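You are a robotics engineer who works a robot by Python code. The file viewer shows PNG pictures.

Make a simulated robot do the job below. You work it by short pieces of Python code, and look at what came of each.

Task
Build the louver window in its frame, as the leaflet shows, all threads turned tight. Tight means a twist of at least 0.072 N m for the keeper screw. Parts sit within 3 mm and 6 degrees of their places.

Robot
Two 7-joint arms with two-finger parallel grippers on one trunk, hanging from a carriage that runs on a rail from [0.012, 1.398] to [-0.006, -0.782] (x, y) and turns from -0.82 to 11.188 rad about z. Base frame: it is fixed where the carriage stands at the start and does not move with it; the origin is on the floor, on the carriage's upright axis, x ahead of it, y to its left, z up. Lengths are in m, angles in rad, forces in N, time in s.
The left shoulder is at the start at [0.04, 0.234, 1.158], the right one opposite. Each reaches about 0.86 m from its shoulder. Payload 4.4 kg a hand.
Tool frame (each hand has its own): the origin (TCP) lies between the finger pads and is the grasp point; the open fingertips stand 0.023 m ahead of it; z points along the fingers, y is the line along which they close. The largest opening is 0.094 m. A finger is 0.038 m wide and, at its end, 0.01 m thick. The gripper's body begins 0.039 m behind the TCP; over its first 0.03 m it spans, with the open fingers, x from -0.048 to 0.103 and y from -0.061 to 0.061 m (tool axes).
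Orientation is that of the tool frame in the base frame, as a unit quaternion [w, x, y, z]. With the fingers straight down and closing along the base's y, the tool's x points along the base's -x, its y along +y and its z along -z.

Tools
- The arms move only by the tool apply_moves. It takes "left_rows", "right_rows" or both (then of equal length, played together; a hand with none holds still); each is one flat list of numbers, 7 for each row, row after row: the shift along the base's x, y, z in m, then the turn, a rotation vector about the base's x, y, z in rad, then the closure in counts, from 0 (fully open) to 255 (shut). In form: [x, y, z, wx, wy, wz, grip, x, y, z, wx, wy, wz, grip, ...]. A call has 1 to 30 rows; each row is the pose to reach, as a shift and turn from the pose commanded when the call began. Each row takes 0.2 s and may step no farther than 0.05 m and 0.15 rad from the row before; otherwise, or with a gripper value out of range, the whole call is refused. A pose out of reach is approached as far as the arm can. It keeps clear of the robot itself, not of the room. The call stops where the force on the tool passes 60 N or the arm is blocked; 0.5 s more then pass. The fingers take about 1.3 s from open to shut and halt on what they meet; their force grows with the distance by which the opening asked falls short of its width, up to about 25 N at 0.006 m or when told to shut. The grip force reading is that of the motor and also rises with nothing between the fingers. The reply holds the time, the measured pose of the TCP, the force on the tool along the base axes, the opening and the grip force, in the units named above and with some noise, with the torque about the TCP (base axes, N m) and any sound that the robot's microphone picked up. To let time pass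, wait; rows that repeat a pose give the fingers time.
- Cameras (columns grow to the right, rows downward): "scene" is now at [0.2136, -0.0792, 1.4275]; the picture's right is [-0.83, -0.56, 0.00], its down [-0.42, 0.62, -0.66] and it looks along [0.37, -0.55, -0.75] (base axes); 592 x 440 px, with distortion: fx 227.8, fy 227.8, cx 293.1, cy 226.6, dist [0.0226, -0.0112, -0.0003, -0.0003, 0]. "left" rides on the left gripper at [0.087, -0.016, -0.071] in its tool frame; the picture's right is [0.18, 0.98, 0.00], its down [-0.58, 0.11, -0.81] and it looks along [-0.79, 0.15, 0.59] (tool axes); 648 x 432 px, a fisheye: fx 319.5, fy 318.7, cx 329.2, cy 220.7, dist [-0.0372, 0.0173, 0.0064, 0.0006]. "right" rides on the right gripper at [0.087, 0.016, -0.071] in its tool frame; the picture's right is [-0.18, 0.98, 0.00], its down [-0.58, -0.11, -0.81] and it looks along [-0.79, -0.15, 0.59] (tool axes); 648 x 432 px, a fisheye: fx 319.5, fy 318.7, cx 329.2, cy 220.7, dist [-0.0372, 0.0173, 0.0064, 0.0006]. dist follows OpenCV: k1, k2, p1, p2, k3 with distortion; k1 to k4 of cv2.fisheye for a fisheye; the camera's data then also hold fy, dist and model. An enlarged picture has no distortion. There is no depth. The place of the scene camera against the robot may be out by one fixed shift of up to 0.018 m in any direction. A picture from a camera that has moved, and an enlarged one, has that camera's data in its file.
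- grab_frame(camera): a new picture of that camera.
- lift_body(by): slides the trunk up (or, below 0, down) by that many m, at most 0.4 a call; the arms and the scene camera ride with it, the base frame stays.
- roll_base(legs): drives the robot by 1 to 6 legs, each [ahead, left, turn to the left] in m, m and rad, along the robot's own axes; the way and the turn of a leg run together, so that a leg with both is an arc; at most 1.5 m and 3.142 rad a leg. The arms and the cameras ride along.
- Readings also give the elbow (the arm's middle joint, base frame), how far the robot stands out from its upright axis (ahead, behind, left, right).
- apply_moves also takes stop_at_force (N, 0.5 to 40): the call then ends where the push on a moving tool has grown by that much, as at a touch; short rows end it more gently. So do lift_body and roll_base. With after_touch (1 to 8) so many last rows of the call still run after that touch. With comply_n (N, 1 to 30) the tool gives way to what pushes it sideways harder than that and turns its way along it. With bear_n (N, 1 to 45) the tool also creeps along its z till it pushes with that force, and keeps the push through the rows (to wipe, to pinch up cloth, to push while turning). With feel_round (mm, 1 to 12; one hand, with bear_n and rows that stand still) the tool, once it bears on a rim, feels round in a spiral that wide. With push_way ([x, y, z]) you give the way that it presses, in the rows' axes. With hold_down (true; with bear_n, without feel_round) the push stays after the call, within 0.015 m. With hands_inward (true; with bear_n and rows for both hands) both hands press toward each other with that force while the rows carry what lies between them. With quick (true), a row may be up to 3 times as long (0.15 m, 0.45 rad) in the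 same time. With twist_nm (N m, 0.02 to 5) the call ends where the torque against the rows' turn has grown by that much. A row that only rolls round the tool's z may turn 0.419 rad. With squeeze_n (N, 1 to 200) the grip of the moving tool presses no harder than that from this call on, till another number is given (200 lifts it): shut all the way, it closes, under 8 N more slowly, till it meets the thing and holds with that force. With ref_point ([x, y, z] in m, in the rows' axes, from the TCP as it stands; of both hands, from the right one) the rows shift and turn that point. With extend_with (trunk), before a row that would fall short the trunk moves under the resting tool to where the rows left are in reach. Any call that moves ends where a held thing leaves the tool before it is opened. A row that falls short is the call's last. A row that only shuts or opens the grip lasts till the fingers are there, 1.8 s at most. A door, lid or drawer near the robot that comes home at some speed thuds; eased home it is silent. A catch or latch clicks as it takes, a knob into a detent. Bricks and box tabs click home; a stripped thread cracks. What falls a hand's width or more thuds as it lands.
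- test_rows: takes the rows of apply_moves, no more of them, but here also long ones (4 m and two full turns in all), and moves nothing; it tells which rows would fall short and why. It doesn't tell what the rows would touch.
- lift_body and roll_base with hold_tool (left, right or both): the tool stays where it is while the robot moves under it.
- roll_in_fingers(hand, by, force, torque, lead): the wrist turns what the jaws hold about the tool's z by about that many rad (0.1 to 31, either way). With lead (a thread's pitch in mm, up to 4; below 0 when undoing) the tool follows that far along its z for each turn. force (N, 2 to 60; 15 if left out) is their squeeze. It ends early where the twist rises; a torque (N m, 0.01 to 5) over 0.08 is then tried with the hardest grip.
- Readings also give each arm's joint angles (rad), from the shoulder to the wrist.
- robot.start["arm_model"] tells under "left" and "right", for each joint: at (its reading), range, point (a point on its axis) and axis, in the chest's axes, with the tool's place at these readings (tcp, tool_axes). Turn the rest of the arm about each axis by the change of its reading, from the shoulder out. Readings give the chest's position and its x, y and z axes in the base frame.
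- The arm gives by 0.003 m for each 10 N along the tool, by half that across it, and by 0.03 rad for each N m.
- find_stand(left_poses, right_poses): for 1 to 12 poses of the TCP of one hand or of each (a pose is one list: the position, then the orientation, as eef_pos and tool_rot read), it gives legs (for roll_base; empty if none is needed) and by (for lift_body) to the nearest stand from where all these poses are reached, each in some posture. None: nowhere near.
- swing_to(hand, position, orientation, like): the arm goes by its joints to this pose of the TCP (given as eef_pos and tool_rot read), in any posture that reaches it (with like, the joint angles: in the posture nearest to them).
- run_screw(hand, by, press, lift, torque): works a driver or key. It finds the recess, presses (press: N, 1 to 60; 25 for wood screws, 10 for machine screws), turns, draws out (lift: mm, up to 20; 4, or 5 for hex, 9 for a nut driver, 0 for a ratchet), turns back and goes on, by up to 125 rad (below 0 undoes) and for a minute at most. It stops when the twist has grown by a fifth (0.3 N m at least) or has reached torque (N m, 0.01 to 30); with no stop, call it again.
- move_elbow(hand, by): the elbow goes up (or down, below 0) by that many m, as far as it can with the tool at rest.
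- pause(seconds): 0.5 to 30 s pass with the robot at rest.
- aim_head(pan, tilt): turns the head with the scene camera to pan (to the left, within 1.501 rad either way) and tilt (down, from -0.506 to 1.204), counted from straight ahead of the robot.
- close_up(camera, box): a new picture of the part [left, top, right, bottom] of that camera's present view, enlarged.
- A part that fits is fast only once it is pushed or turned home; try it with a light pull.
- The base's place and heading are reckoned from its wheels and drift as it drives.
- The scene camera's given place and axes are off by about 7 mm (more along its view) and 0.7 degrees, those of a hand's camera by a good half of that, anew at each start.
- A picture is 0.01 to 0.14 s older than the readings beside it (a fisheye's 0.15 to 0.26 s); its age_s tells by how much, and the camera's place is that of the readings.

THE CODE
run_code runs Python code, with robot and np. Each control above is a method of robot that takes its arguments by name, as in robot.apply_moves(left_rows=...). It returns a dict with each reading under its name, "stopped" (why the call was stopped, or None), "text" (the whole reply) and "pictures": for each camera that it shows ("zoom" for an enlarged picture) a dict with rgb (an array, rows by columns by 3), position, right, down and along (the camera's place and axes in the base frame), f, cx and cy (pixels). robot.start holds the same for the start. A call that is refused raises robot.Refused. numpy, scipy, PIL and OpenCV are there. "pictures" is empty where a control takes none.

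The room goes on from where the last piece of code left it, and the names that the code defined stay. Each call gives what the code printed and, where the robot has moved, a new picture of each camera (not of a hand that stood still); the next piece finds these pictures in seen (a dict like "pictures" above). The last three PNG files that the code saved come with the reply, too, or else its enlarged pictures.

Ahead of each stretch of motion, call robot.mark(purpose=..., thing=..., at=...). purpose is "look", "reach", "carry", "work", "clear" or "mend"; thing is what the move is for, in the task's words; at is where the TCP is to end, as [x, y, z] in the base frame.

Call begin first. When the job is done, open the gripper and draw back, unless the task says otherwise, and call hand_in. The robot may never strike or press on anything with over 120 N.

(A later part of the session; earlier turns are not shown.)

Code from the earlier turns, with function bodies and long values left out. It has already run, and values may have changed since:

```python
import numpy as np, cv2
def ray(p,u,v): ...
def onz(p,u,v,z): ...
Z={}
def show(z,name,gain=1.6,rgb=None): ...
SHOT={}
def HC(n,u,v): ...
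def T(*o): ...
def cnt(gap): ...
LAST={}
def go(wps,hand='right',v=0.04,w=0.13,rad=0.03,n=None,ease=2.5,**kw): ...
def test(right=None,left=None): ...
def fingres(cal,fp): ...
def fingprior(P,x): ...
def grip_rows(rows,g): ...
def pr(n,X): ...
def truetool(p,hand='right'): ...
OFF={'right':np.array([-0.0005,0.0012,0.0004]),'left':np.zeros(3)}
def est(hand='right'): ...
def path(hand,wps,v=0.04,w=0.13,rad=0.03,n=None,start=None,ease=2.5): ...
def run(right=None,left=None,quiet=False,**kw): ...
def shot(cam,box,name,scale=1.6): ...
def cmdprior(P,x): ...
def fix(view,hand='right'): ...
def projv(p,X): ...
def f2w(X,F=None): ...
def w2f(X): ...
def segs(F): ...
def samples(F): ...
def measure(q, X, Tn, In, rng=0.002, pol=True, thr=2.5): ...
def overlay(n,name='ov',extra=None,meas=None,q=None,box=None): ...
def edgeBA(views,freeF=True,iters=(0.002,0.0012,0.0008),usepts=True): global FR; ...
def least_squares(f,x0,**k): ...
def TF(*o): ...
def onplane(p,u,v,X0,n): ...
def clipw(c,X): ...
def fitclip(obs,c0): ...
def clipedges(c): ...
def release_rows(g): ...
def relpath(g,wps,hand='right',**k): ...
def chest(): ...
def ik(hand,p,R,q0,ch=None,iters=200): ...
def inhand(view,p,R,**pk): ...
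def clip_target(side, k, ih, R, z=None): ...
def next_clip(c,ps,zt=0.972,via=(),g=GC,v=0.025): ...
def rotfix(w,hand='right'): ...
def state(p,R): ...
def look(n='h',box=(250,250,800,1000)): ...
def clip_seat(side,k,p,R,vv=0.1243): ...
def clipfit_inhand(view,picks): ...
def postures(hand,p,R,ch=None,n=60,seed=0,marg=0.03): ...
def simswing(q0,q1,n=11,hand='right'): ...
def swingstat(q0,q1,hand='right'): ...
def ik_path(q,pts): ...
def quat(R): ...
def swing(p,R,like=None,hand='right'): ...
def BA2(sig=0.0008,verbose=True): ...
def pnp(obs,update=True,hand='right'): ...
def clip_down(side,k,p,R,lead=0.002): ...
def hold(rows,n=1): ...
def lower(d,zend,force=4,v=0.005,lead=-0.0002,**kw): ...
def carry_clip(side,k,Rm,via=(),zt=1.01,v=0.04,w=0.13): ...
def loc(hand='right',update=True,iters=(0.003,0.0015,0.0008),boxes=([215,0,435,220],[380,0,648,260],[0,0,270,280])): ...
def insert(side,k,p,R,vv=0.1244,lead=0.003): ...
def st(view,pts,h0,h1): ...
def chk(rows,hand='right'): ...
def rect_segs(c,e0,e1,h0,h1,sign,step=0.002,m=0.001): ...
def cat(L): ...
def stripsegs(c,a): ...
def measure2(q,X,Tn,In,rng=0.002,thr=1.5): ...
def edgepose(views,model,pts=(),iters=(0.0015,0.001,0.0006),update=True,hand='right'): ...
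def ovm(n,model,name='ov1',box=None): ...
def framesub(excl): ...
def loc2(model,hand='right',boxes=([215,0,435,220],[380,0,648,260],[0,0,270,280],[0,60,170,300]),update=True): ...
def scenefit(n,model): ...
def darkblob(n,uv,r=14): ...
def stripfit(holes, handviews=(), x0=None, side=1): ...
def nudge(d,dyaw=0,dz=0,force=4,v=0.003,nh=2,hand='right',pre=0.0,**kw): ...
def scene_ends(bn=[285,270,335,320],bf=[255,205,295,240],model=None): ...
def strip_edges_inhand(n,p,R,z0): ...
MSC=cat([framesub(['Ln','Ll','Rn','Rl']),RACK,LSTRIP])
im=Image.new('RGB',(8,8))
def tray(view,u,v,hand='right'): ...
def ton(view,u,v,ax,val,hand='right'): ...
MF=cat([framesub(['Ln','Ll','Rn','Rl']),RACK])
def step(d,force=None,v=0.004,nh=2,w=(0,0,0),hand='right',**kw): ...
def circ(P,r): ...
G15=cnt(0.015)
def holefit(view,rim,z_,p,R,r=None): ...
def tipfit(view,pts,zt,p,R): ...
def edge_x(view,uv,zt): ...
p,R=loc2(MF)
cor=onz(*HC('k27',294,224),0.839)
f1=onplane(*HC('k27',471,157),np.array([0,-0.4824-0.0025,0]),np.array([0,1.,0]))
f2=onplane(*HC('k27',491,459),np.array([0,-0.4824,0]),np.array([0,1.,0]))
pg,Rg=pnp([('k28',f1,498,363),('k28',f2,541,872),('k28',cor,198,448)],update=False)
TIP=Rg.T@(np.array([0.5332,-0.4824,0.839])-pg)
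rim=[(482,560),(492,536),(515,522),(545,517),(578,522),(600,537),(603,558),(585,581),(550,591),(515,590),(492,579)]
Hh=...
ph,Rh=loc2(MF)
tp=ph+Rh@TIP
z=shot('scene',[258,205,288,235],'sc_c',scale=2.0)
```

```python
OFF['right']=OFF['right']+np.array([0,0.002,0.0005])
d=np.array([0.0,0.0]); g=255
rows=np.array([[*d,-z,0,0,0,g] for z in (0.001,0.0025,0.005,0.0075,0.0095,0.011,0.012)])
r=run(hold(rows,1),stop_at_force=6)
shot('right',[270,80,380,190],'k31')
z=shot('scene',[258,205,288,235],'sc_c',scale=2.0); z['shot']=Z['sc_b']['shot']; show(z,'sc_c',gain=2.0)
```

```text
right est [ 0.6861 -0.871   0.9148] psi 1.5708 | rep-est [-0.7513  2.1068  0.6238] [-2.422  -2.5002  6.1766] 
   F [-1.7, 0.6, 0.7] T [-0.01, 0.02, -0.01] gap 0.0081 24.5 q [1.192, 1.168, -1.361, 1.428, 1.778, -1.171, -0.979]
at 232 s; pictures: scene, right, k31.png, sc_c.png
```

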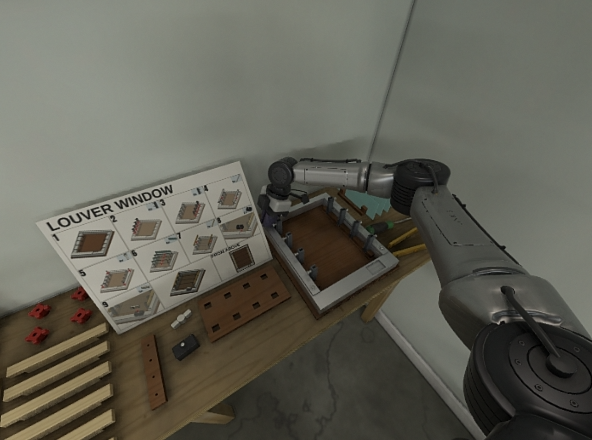

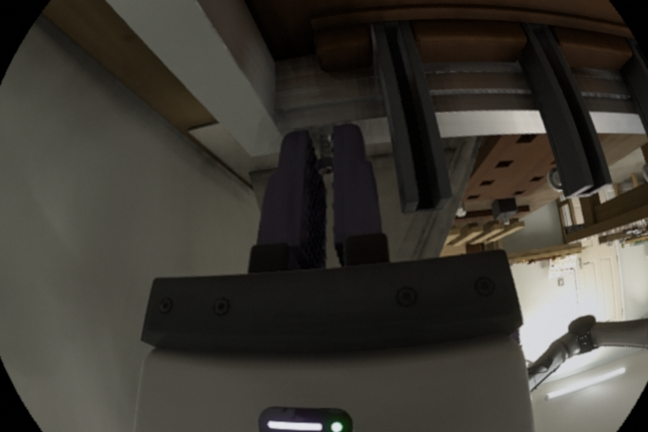

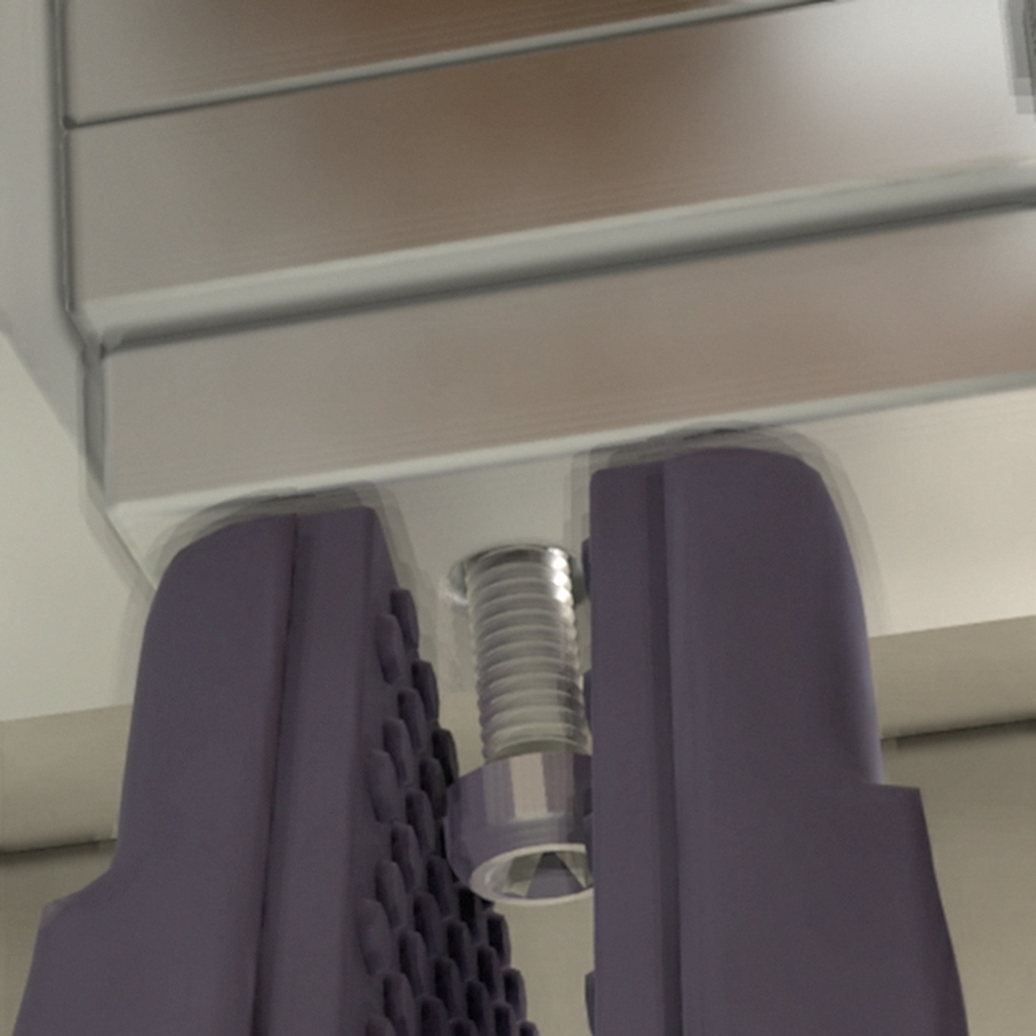

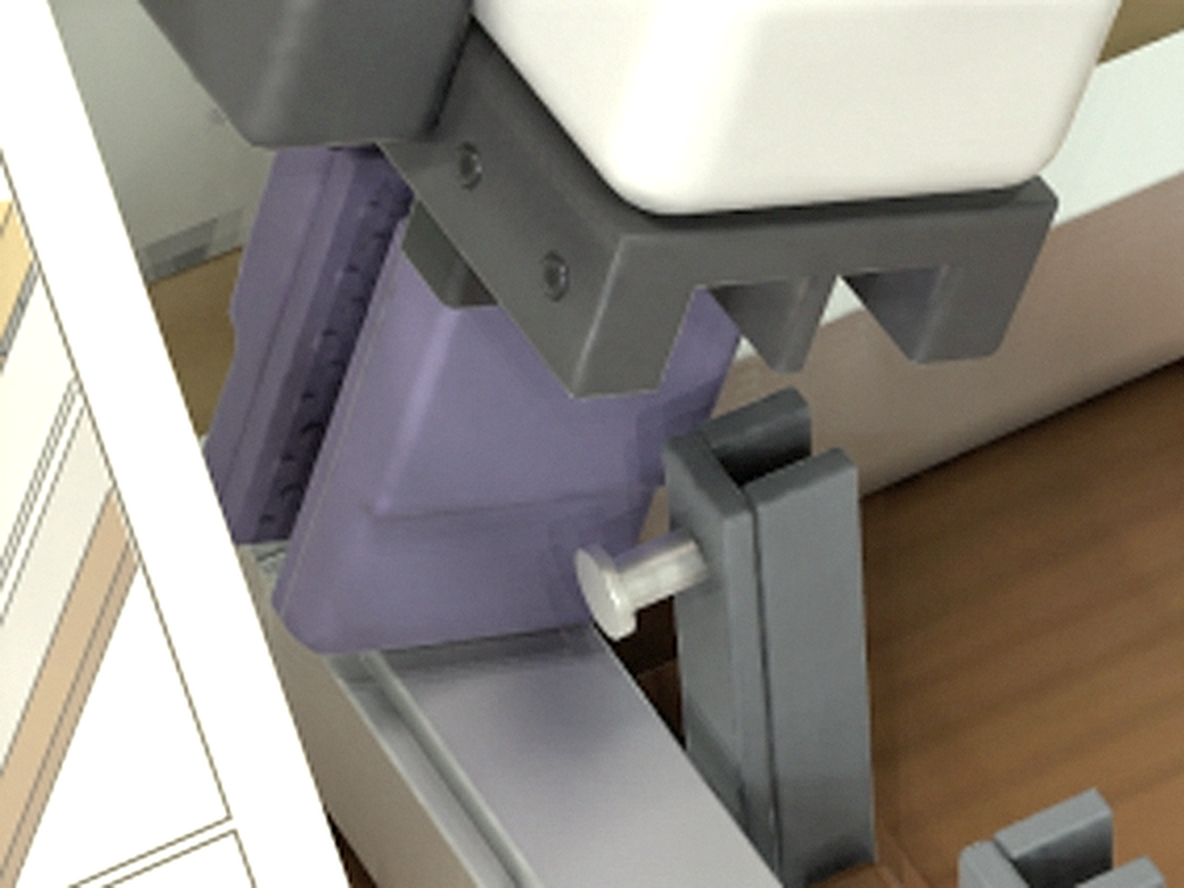

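```python
e,_=est()
robot.mark(purpose='clear',thing='keeper screw',at=[float(e[0]),float(e[1]),0.97])
run(np.array([[0,0,0,0,0,0,G15],[0,0,0.002,0,0,0,G15]]))
shot('right',[270,80,380,190],'k32')
```

```text
right est [ 0.6861 -0.871   0.9168] psi 1.5708 | rep-est [-0.9664  2.1128 -0.014 ] [-1.5225 -0.283   4.7425] 
   F [-0.7, -0.8, -0.2] T [-0.02, -0.02, 0.0] gap 0.0148 0.1 q [1.196, 1.171, -1.36, 1.433, 1.777, -1.175, -0.976]
at 233 s; pictures: scene, right, k32.png
```

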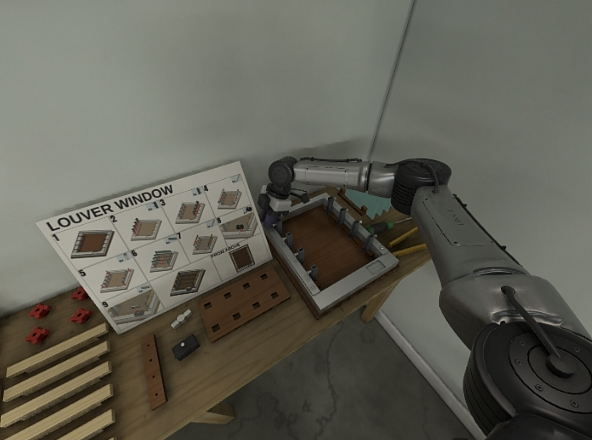

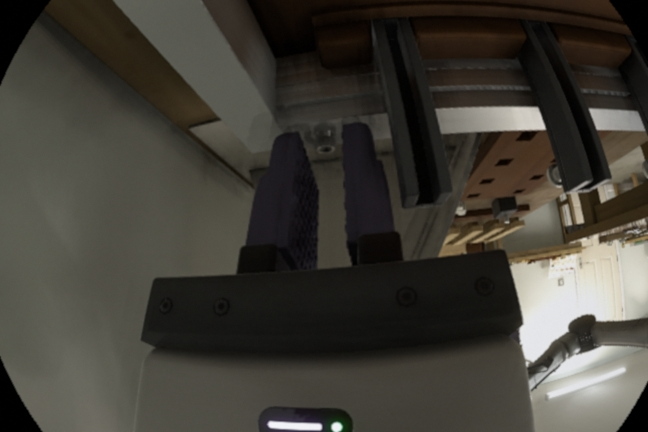

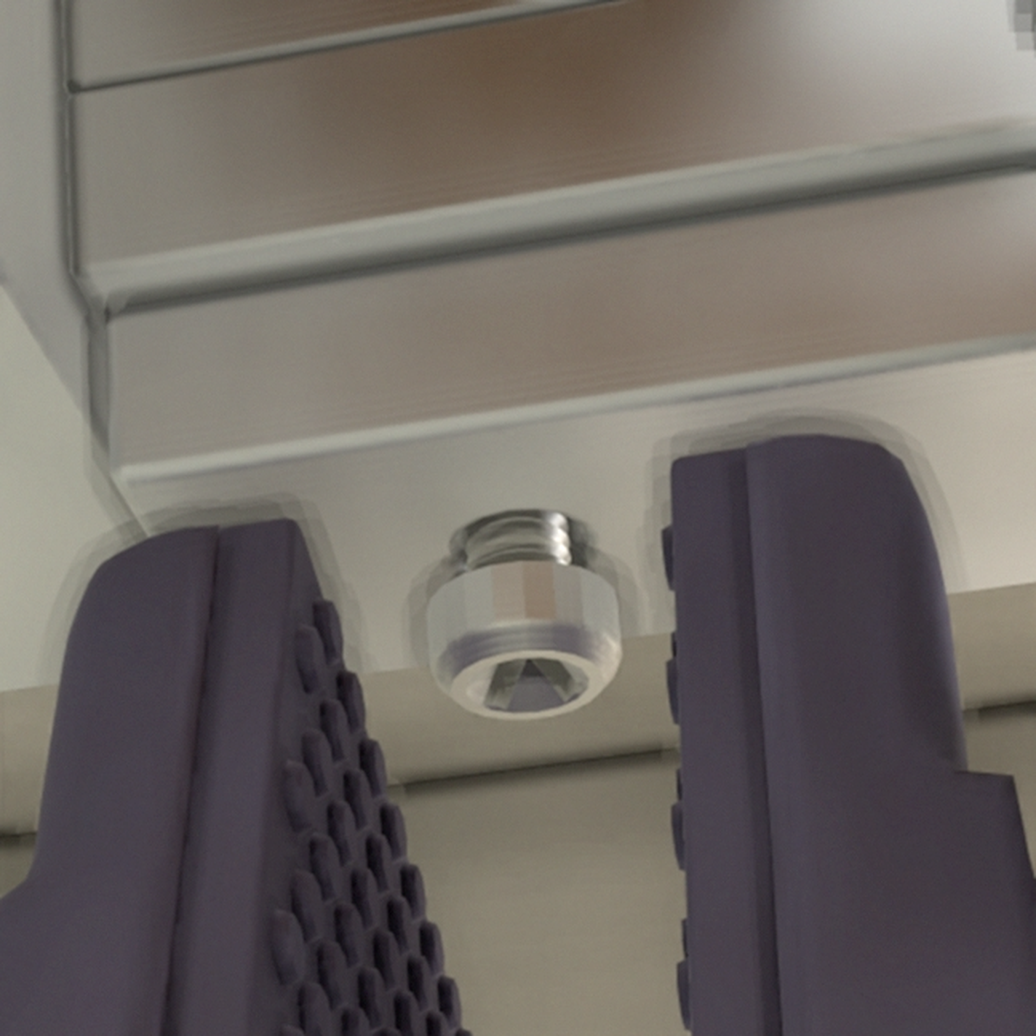

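```python
shot('scene',[230,170,410,330],'sc_b',scale=1.0); scenefit('sc_b',MSC)
z=shot('scene',[355,195,425,250],'sc_d',scale=2.0); z['shot']=Z['sc_b']['shot']; show(z,'sc_d',gain=1.8)
show(Z['sd1'],'sd1')
z=shot('scene',[300,150,480,290],'sc_e',scale=2.0); z['shot']=Z['sc_b']['shot']; show(z,'sc_e',gain=1.8)
```

```text
scene n 601 med px 0.11767459164945362 [-1.5265 -1.9937  0.6682 -3.4999  2.6674 -0.6052]
at 233 s; pictures: sc_d.png, sd1.png, sc_e.png
```

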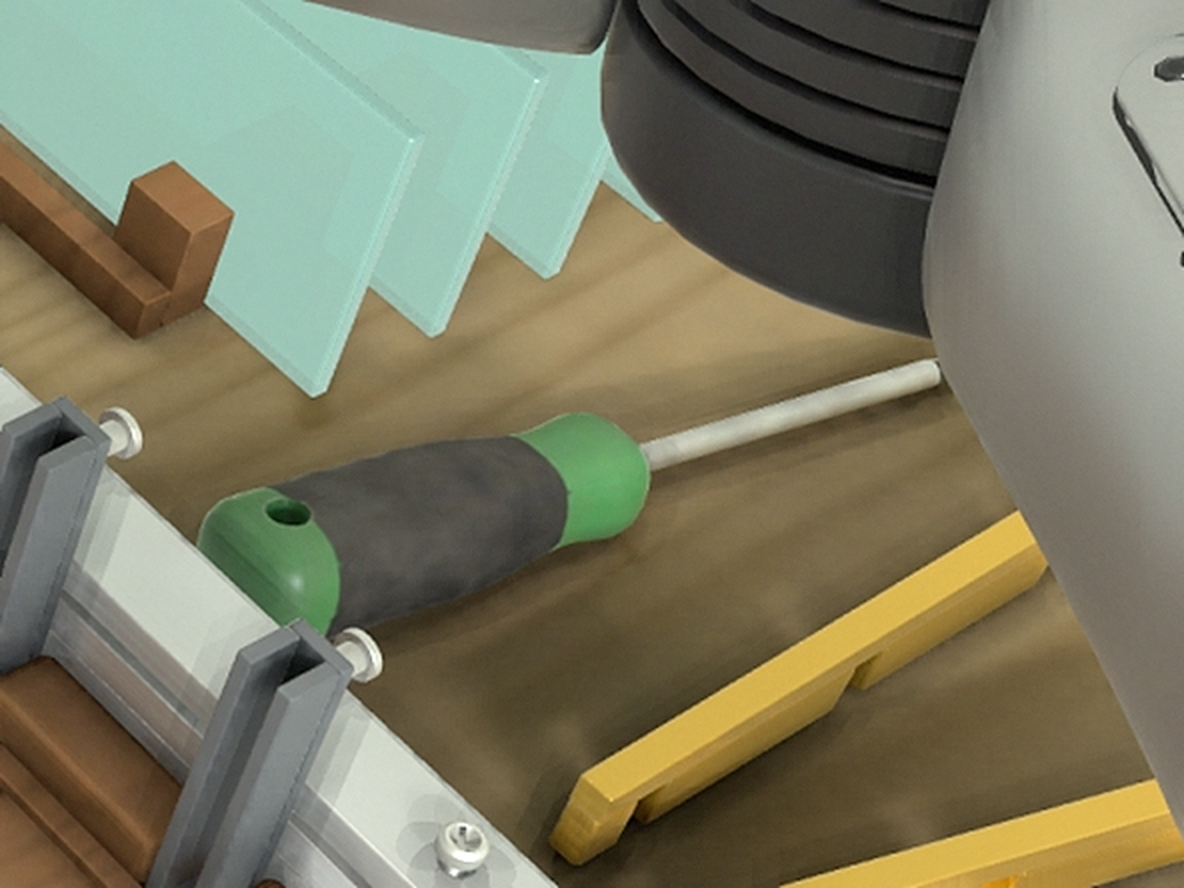

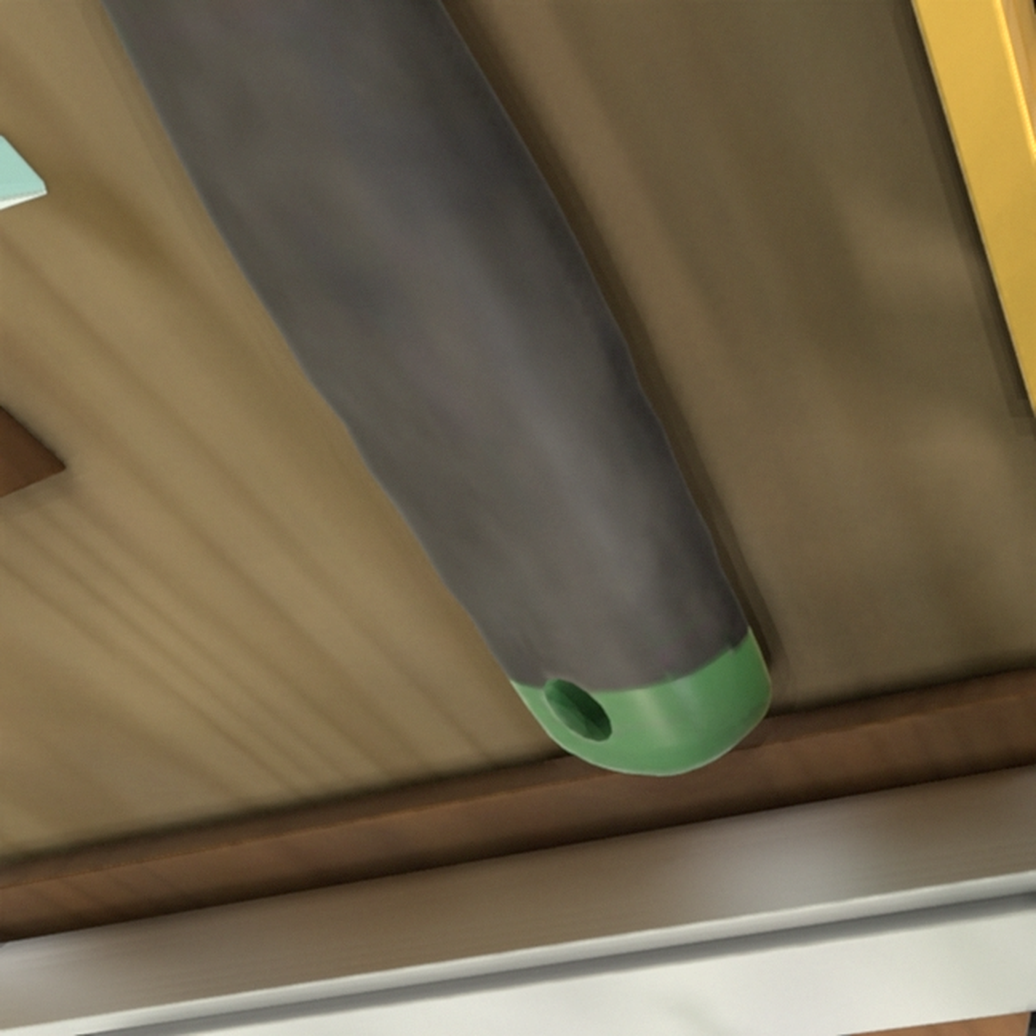

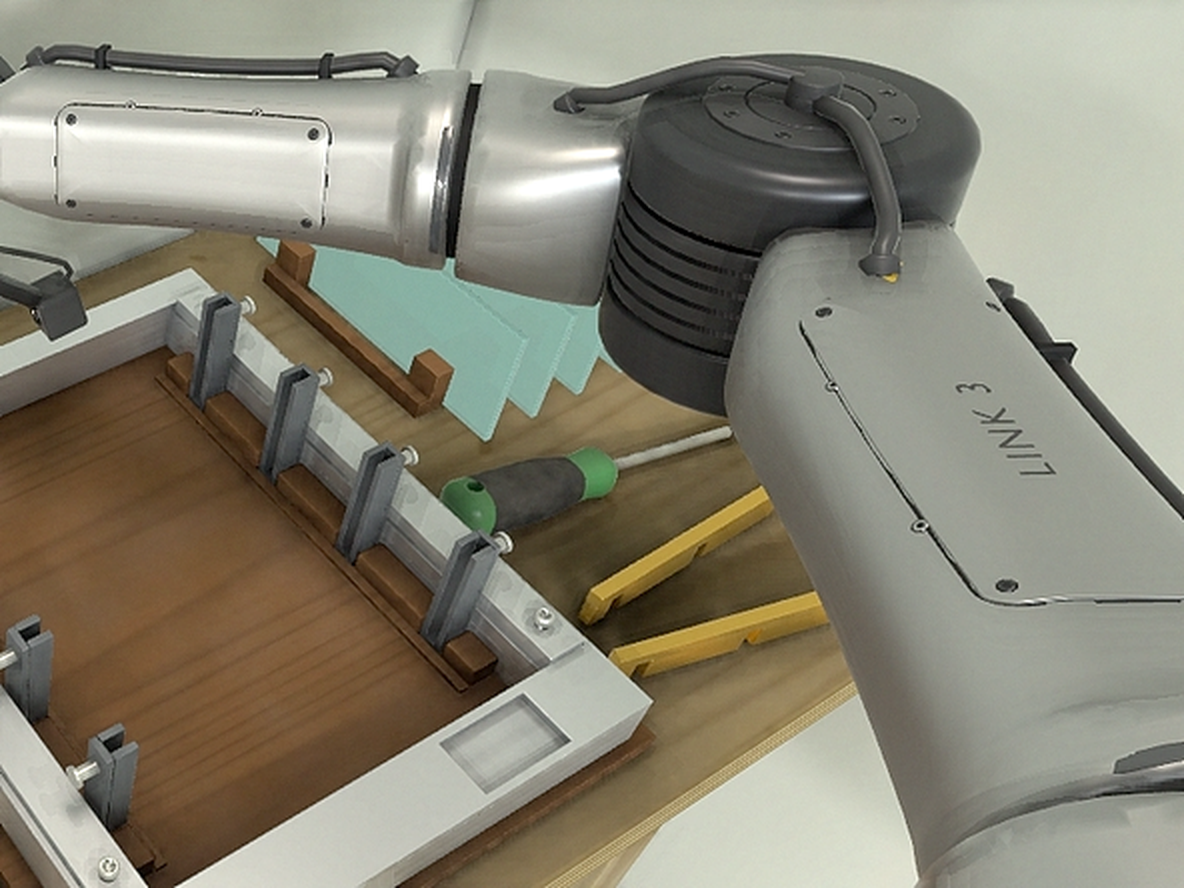

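```python
print('hang hole',T(('sd1',578,710),('sd2',743,632),('sc_d',289,513)))
sil=[('sd1',[(104,0),(185,170),(270,315),(345,420),(430,560),(511,680),(441,0),(540,165),(610,310),(662,425),(715,550),(750,628)]),
     ('sd2',[(553,600),(625,490),(745,315),(800,240),(965,0),(840,603),(915,525),(1030,405)]),
     ('sc_d',[(285,483),(350,462),(430,443),(510,436),(345,625),(400,612),(470,590),(553,549)])]
rays=[ray(*HC(v,*uv)) for v,L_ in sil for uv in L_]
def axis(x): a=np.array([x[0],-1.2,x[1]]); d=np.array([x[2],-1,x[3]]); return a,d/np.linalg.norm(d)
def dist(x,o,d_):
    a,d=axis(x); n=np.cross(d,d_); n/=np.linalg.norm(n); s=np.linalg.lstsq(np.c_[d,-d_],o-a,rcond=None)[0][0]; return abs((o-a)@n),s
shaft=[ray(*HC('sc_d',*uv)) for uv in [(660,455),(800,413),(930,373)]]
def res(x):
    out=[]
    for o,d_ in rays:
        r_,s=dist(x,o,d_); out.append(r_-np.polyval(x[4:],s/0.05))
    return np.r_[out,[dist(x,*q)[0] for q in shaft]]
s=least_squares(res,[0.5,0.855,-0.1,0,0,0,0,0.015],x_scale=1e-3); DA,DD=axis(s.x); print(DA,DD,s.x[4:],np.round(s.fun*1000,1))
print(np.round([dist(s.x,*q) for q in rays],4).tolist())
for nm,v,uv in [('rear1','sd1',(665,775)),('rear2','sd2',(585,736)),('front','sc_d',(650,458)),('shaftend','sc_d',(938,371)),('flare top','sc_d',(570,413)),('flare bot','sc_d',(605,540)),('shaft top','sc_d',(800,401)),('shaft bot','sc_d',(806,425))]: print(nm,np.round(dist(s.x,*ray(*HC(v,*uv))),4))
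print([k for k in Z if k.startswith(('s','S'))]); im.save('s.png')
```

```text
hang hole (array([ 0.5133, -1.1559,  0.8703]), array([0.64, 0.3 , 0.72]))
[ 0.5034 -1.2     0.8524] [-0.1688 -0.9832 -0.0697] [-0.0048 -0.008  -0.0041  0.016 ] [ 0.   0.6  0.6 -0.2  0.5  0.2 -0.9 -0.2 -0.2 -0.1 -0.   0.1  0.2  0.5
  0.2 -0.2  0.4 -0.1  0.3  0.6 -1.  -0.5 -0.5 -0.4 -0.7 -0.1  0.3  0.8
  0.4  0.2  0.3]
[[0.014, 0.0145], [0.0162, 0.0044], [0.017, -0.0059], [0.0165, -0.0148], [0.0172, -0.0288], [0.017, -0.0438], [0.013, 0.0151], [0.0155, 0.004], [0.0163, -0.0078], [0.0166, -0.0189], [0.0166, -0.0334], [0.0169, -0.0441], [0.0169, -0.0438], [0.0171, -0.0318], [0.0168, -0.0166], [0.0164, -0.0112], [0.0161, 0.0032], [0.0166, -0.0436], [0.0169, -0.0362], [0.0173, -0.0265], [0.0156, -0.0368], [0.0162, -0.02], [0.0155, 0.0005], [0.0123, 0.0204], [0.016, -0.0337], [0.0167, -0.0199], [0.0164, -0.0017], [0.0132, 0.0216]]
rear1 [ 0.0052 -0.0626]
rear2 [ 0.0006 -0.0605]
front [0.0004 0.0531]
shaftend [0.0003 0.1342]
flare top [0.0135 0.0369]
flare bot [0.0145 0.0349]
shaft top [0.0024 0.0957]
shaft bot [0.003  0.0952]
['s1_frame', 's1_bars', 's1_clips', 's1_l1', 's1_l2', 's1_scr', 's0_a', 's0_b', 's1_j', 's2_leaf', 's0_raw', 's5_a', 's9', 's10', 's10b', 's10c', 'sd1', 'sd2', 'sc_a', 'sc_b', 'sc_c', 'sc_d', 'sc_e']
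at 233 s; pictures: s.png
```

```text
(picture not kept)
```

```python
for n_ in ('L56_2','L56_3','L64_3'): show(Z[n_],n_,gain=2.0)
```

```text
at 233 s; pictures: L56_2.png, L56_3.png, L64_3.png
```

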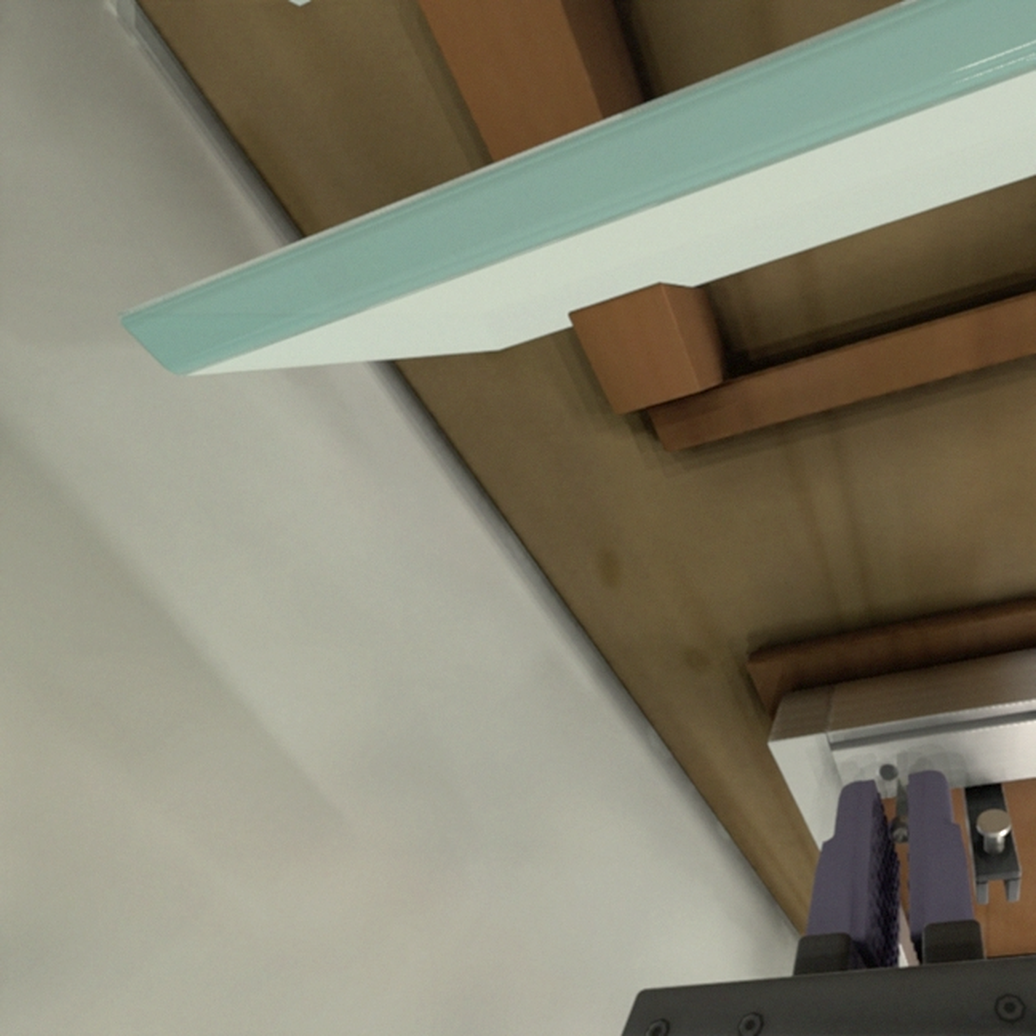

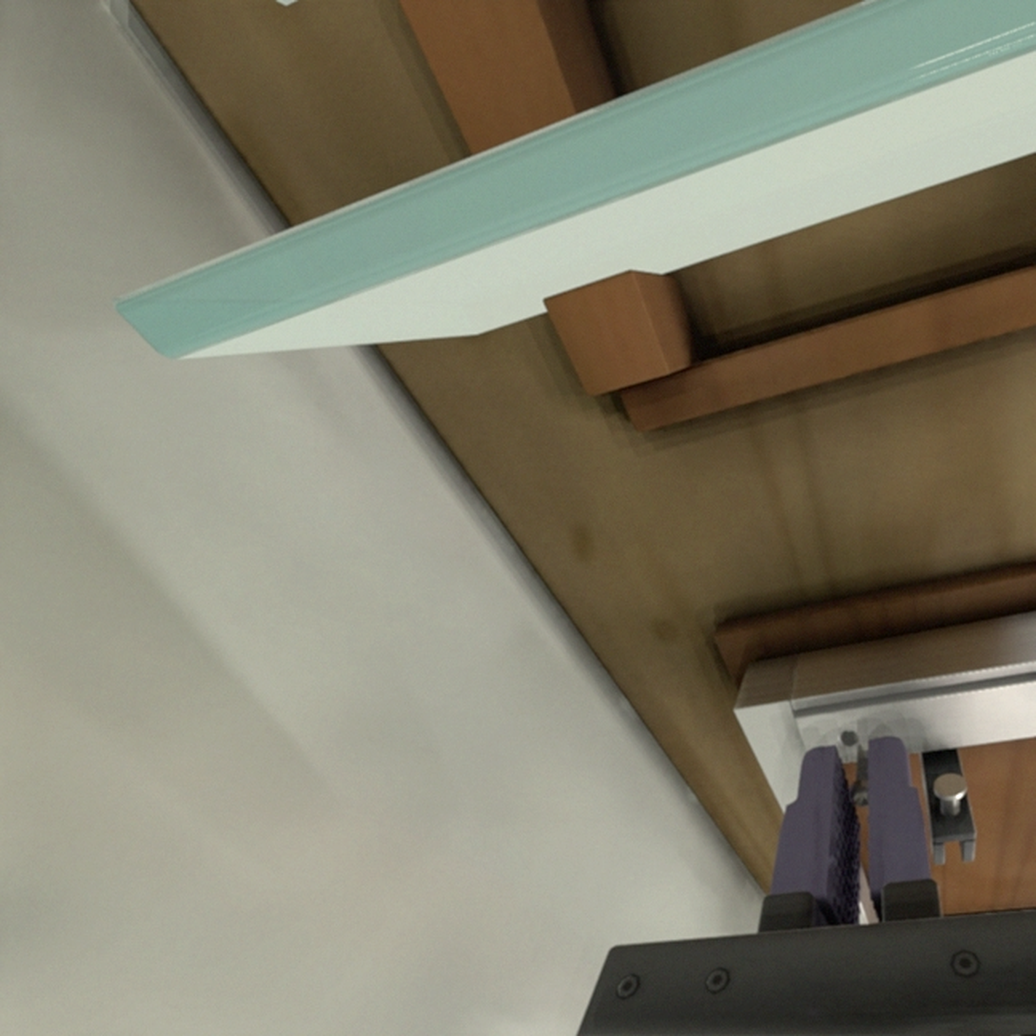

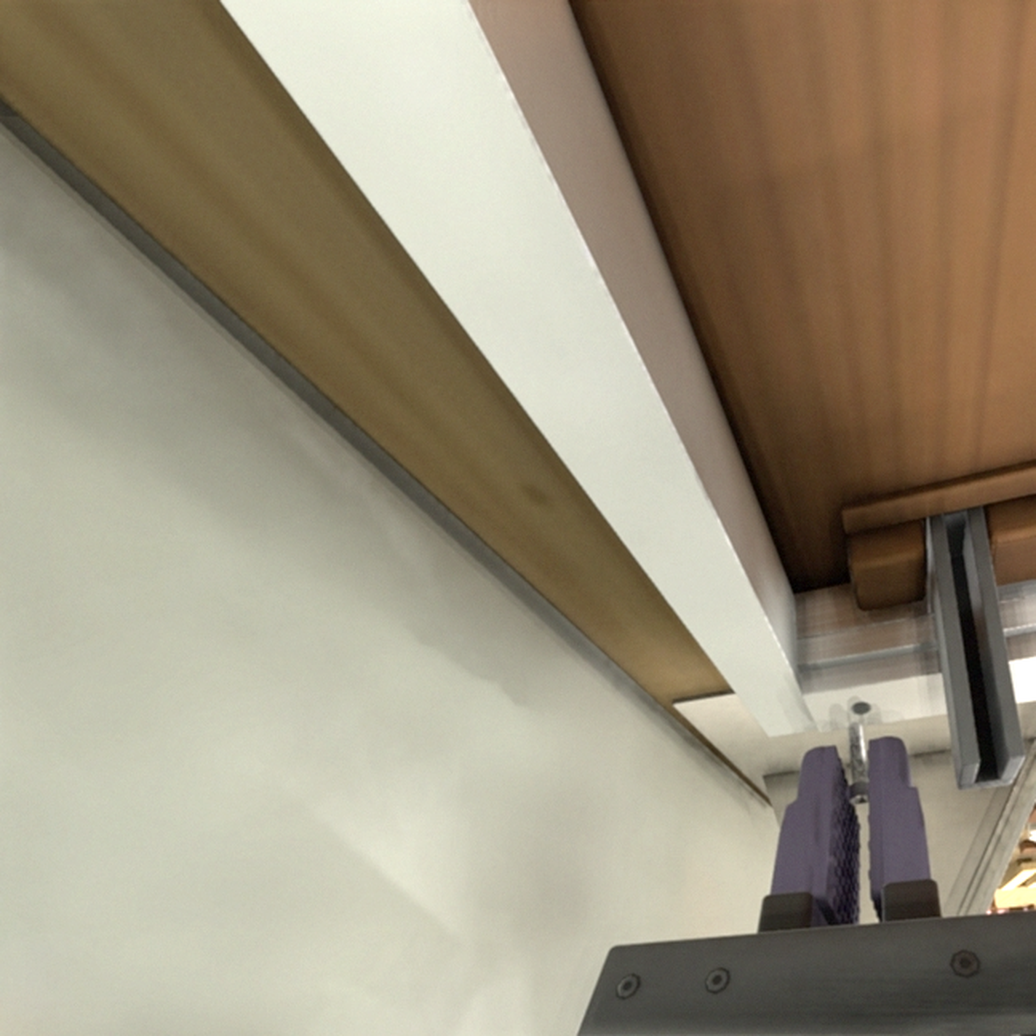

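```python
for v,L_ in (('L56_2',[(137,0),(300,238),(395,362),(600,645),(800,935)]),('L64_3',[(0,97),(300,370),(660,700)])):
    for uv in L_: print(v,onz(*HC(v,*uv),0.839))
print('band',onz(*HC('L64_3',300,395),0.839))
z=shot('scene',[330,110,420,200],'sc_f',scale=2.0); z['shot']=Z['sc_b']['shot']; show(z,'sc_f',gain=1.8)
z=shot('scene',[215,140,295,200],'sc_g',scale=2.0); z['shot']=Z['sc_b']['shot']; show(z,'sc_g',gain=1.8)
```

```text
L56_2 [ 0.784  -1.2545  0.839 ]
L56_2 [ 0.7855 -1.2328  0.839 ]
L56_2 [ 0.7843 -1.2161  0.839 ]
L56_2 [ 0.7837 -1.1513  0.839 ]
L56_2 [ 0.7892 -0.9447  0.839 ]
L64_3 [ 0.7882 -0.9724  0.839 ]
L64_3 [ 0.7881 -0.9447  0.839 ]
L64_3 [ 0.7887 -0.8305  0.839 ]
band [ 0.7935 -0.9419  0.839 ]
at 233 s; pictures: sc_f.png, sc_g.png
```

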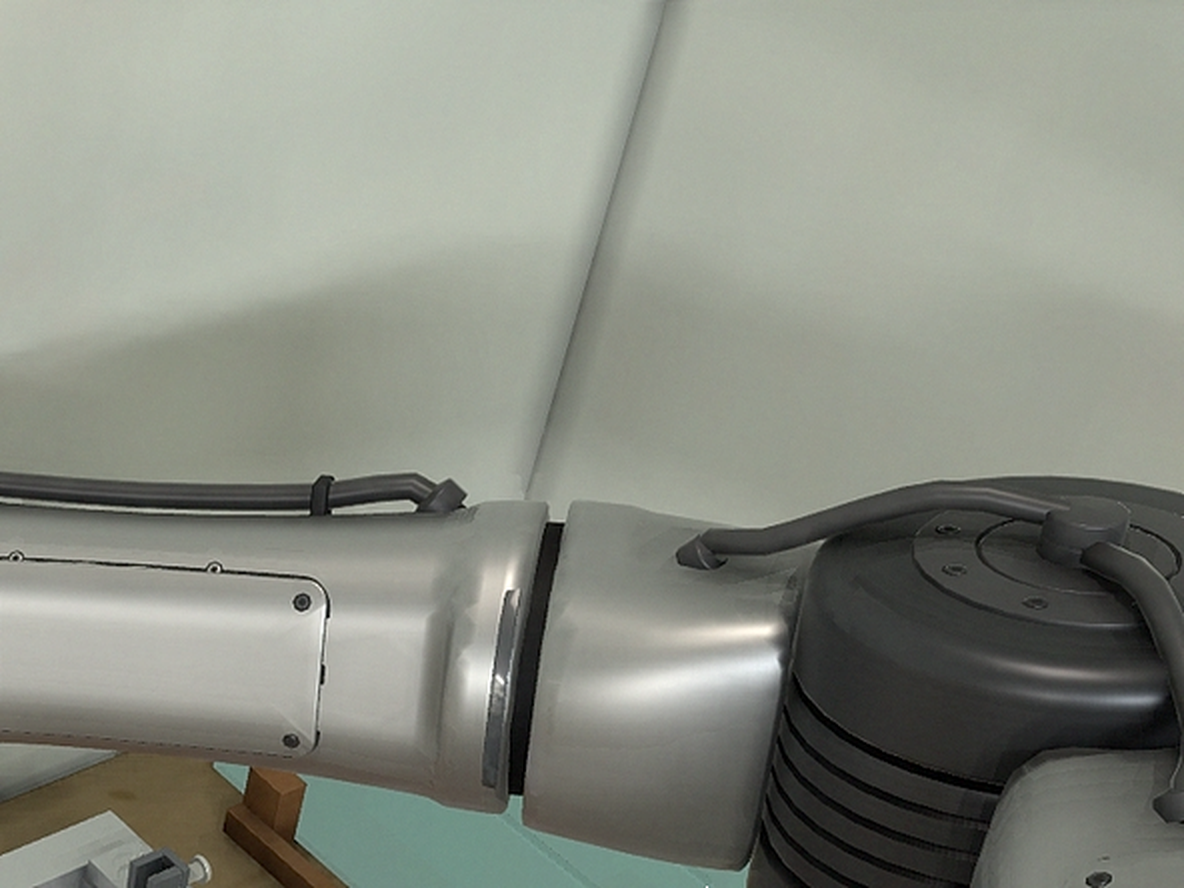

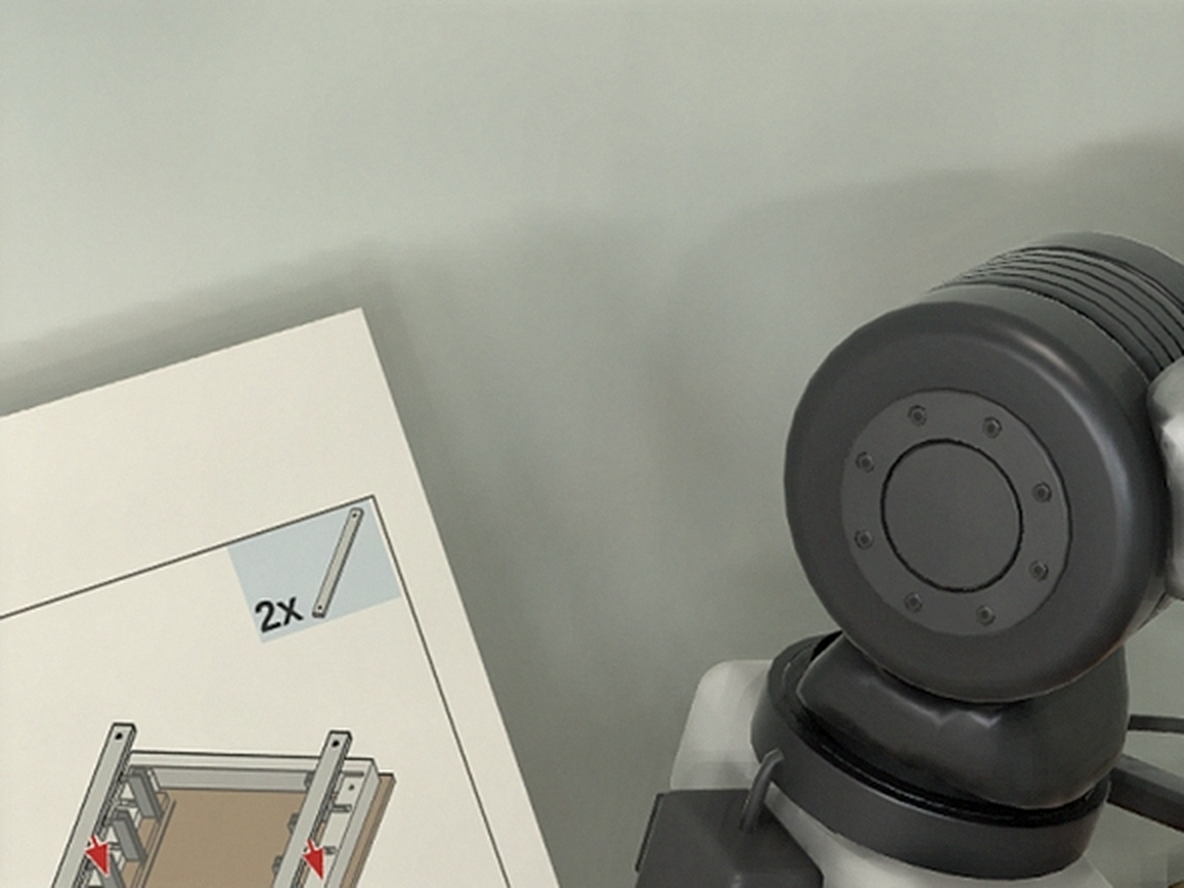

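```python
print('leaf corner',onplane(*HC('sc_g',361,308),np.array([0,-0.828,0]),np.array([0,1.,0])))
print('bottom near corner',T(('sd1',47,190),('sc_d',313,398)))
for z_ in (0.915,0.919,0.923): print(z_,'top near',onz(*HC('sc_d',409,140),z_),onz(*HC('sc_d',426,135),z_),'top far',onz(*HC('L56_2',121,320),z_),onz(*HC('L56_2',180,375),z_),'edge',onz(*HC('L56_2',1036,72),z_))
for z_ in (0.845,0.849,0.853): print(z_,onz(*HC('L56_2',500,350),z_),onz(*HC('sc_d',313,398),z_),onz(*HC('sd1',47,190),z_))
show(Z['L56_1'],'ov1',gain=2); show(Z['L55_2'],'ov2',gain=2)
```

```text
leaf corner [ 0.734  -0.828   1.1068]
bottom near corner (array([ 0.5497, -1.2103,  0.841 ]), array([0.58, 0.58]))
0.915 top near [ 0.5518 -1.2125  0.915 ] [ 0.551  -1.2166  0.915 ] top far [ 0.7588 -1.218   0.915 ] [ 0.7582 -1.2135  0.915 ] edge [ 0.6465 -1.2118  0.915 ]
0.919 top near [ 0.5493 -1.2084  0.919 ] [ 0.5486 -1.2125  0.919 ] top far [ 0.7545 -1.2172  0.919 ] [ 0.754  -1.2129  0.919 ] edge [ 0.6472 -1.2113  0.919 ]
0.923 top near [ 0.5468 -1.2042  0.923 ] [ 0.5461 -1.2083  0.923 ] top far [ 0.7503 -1.2165  0.923 ] [ 0.7498 -1.2124  0.923 ] edge [ 0.6479 -1.2108  0.923 ]
0.845 [ 0.7542 -1.2126  0.845 ] [ 0.5469 -1.2061  0.845 ] [ 0.5466 -1.2102  0.845 ]
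0.849 [ 0.7519 -1.2123  0.849 ] [ 0.5447 -1.2025  0.849 ] [ 0.5428 -1.2098  0.849 ]
0.853 [ 0.7496 -1.212   0.853 ] [ 0.5426 -1.1989  0.853 ] [ 0.539  -1.2095  0.853 ]
at 233 s; pictures: ov1.png, ov2.png
```

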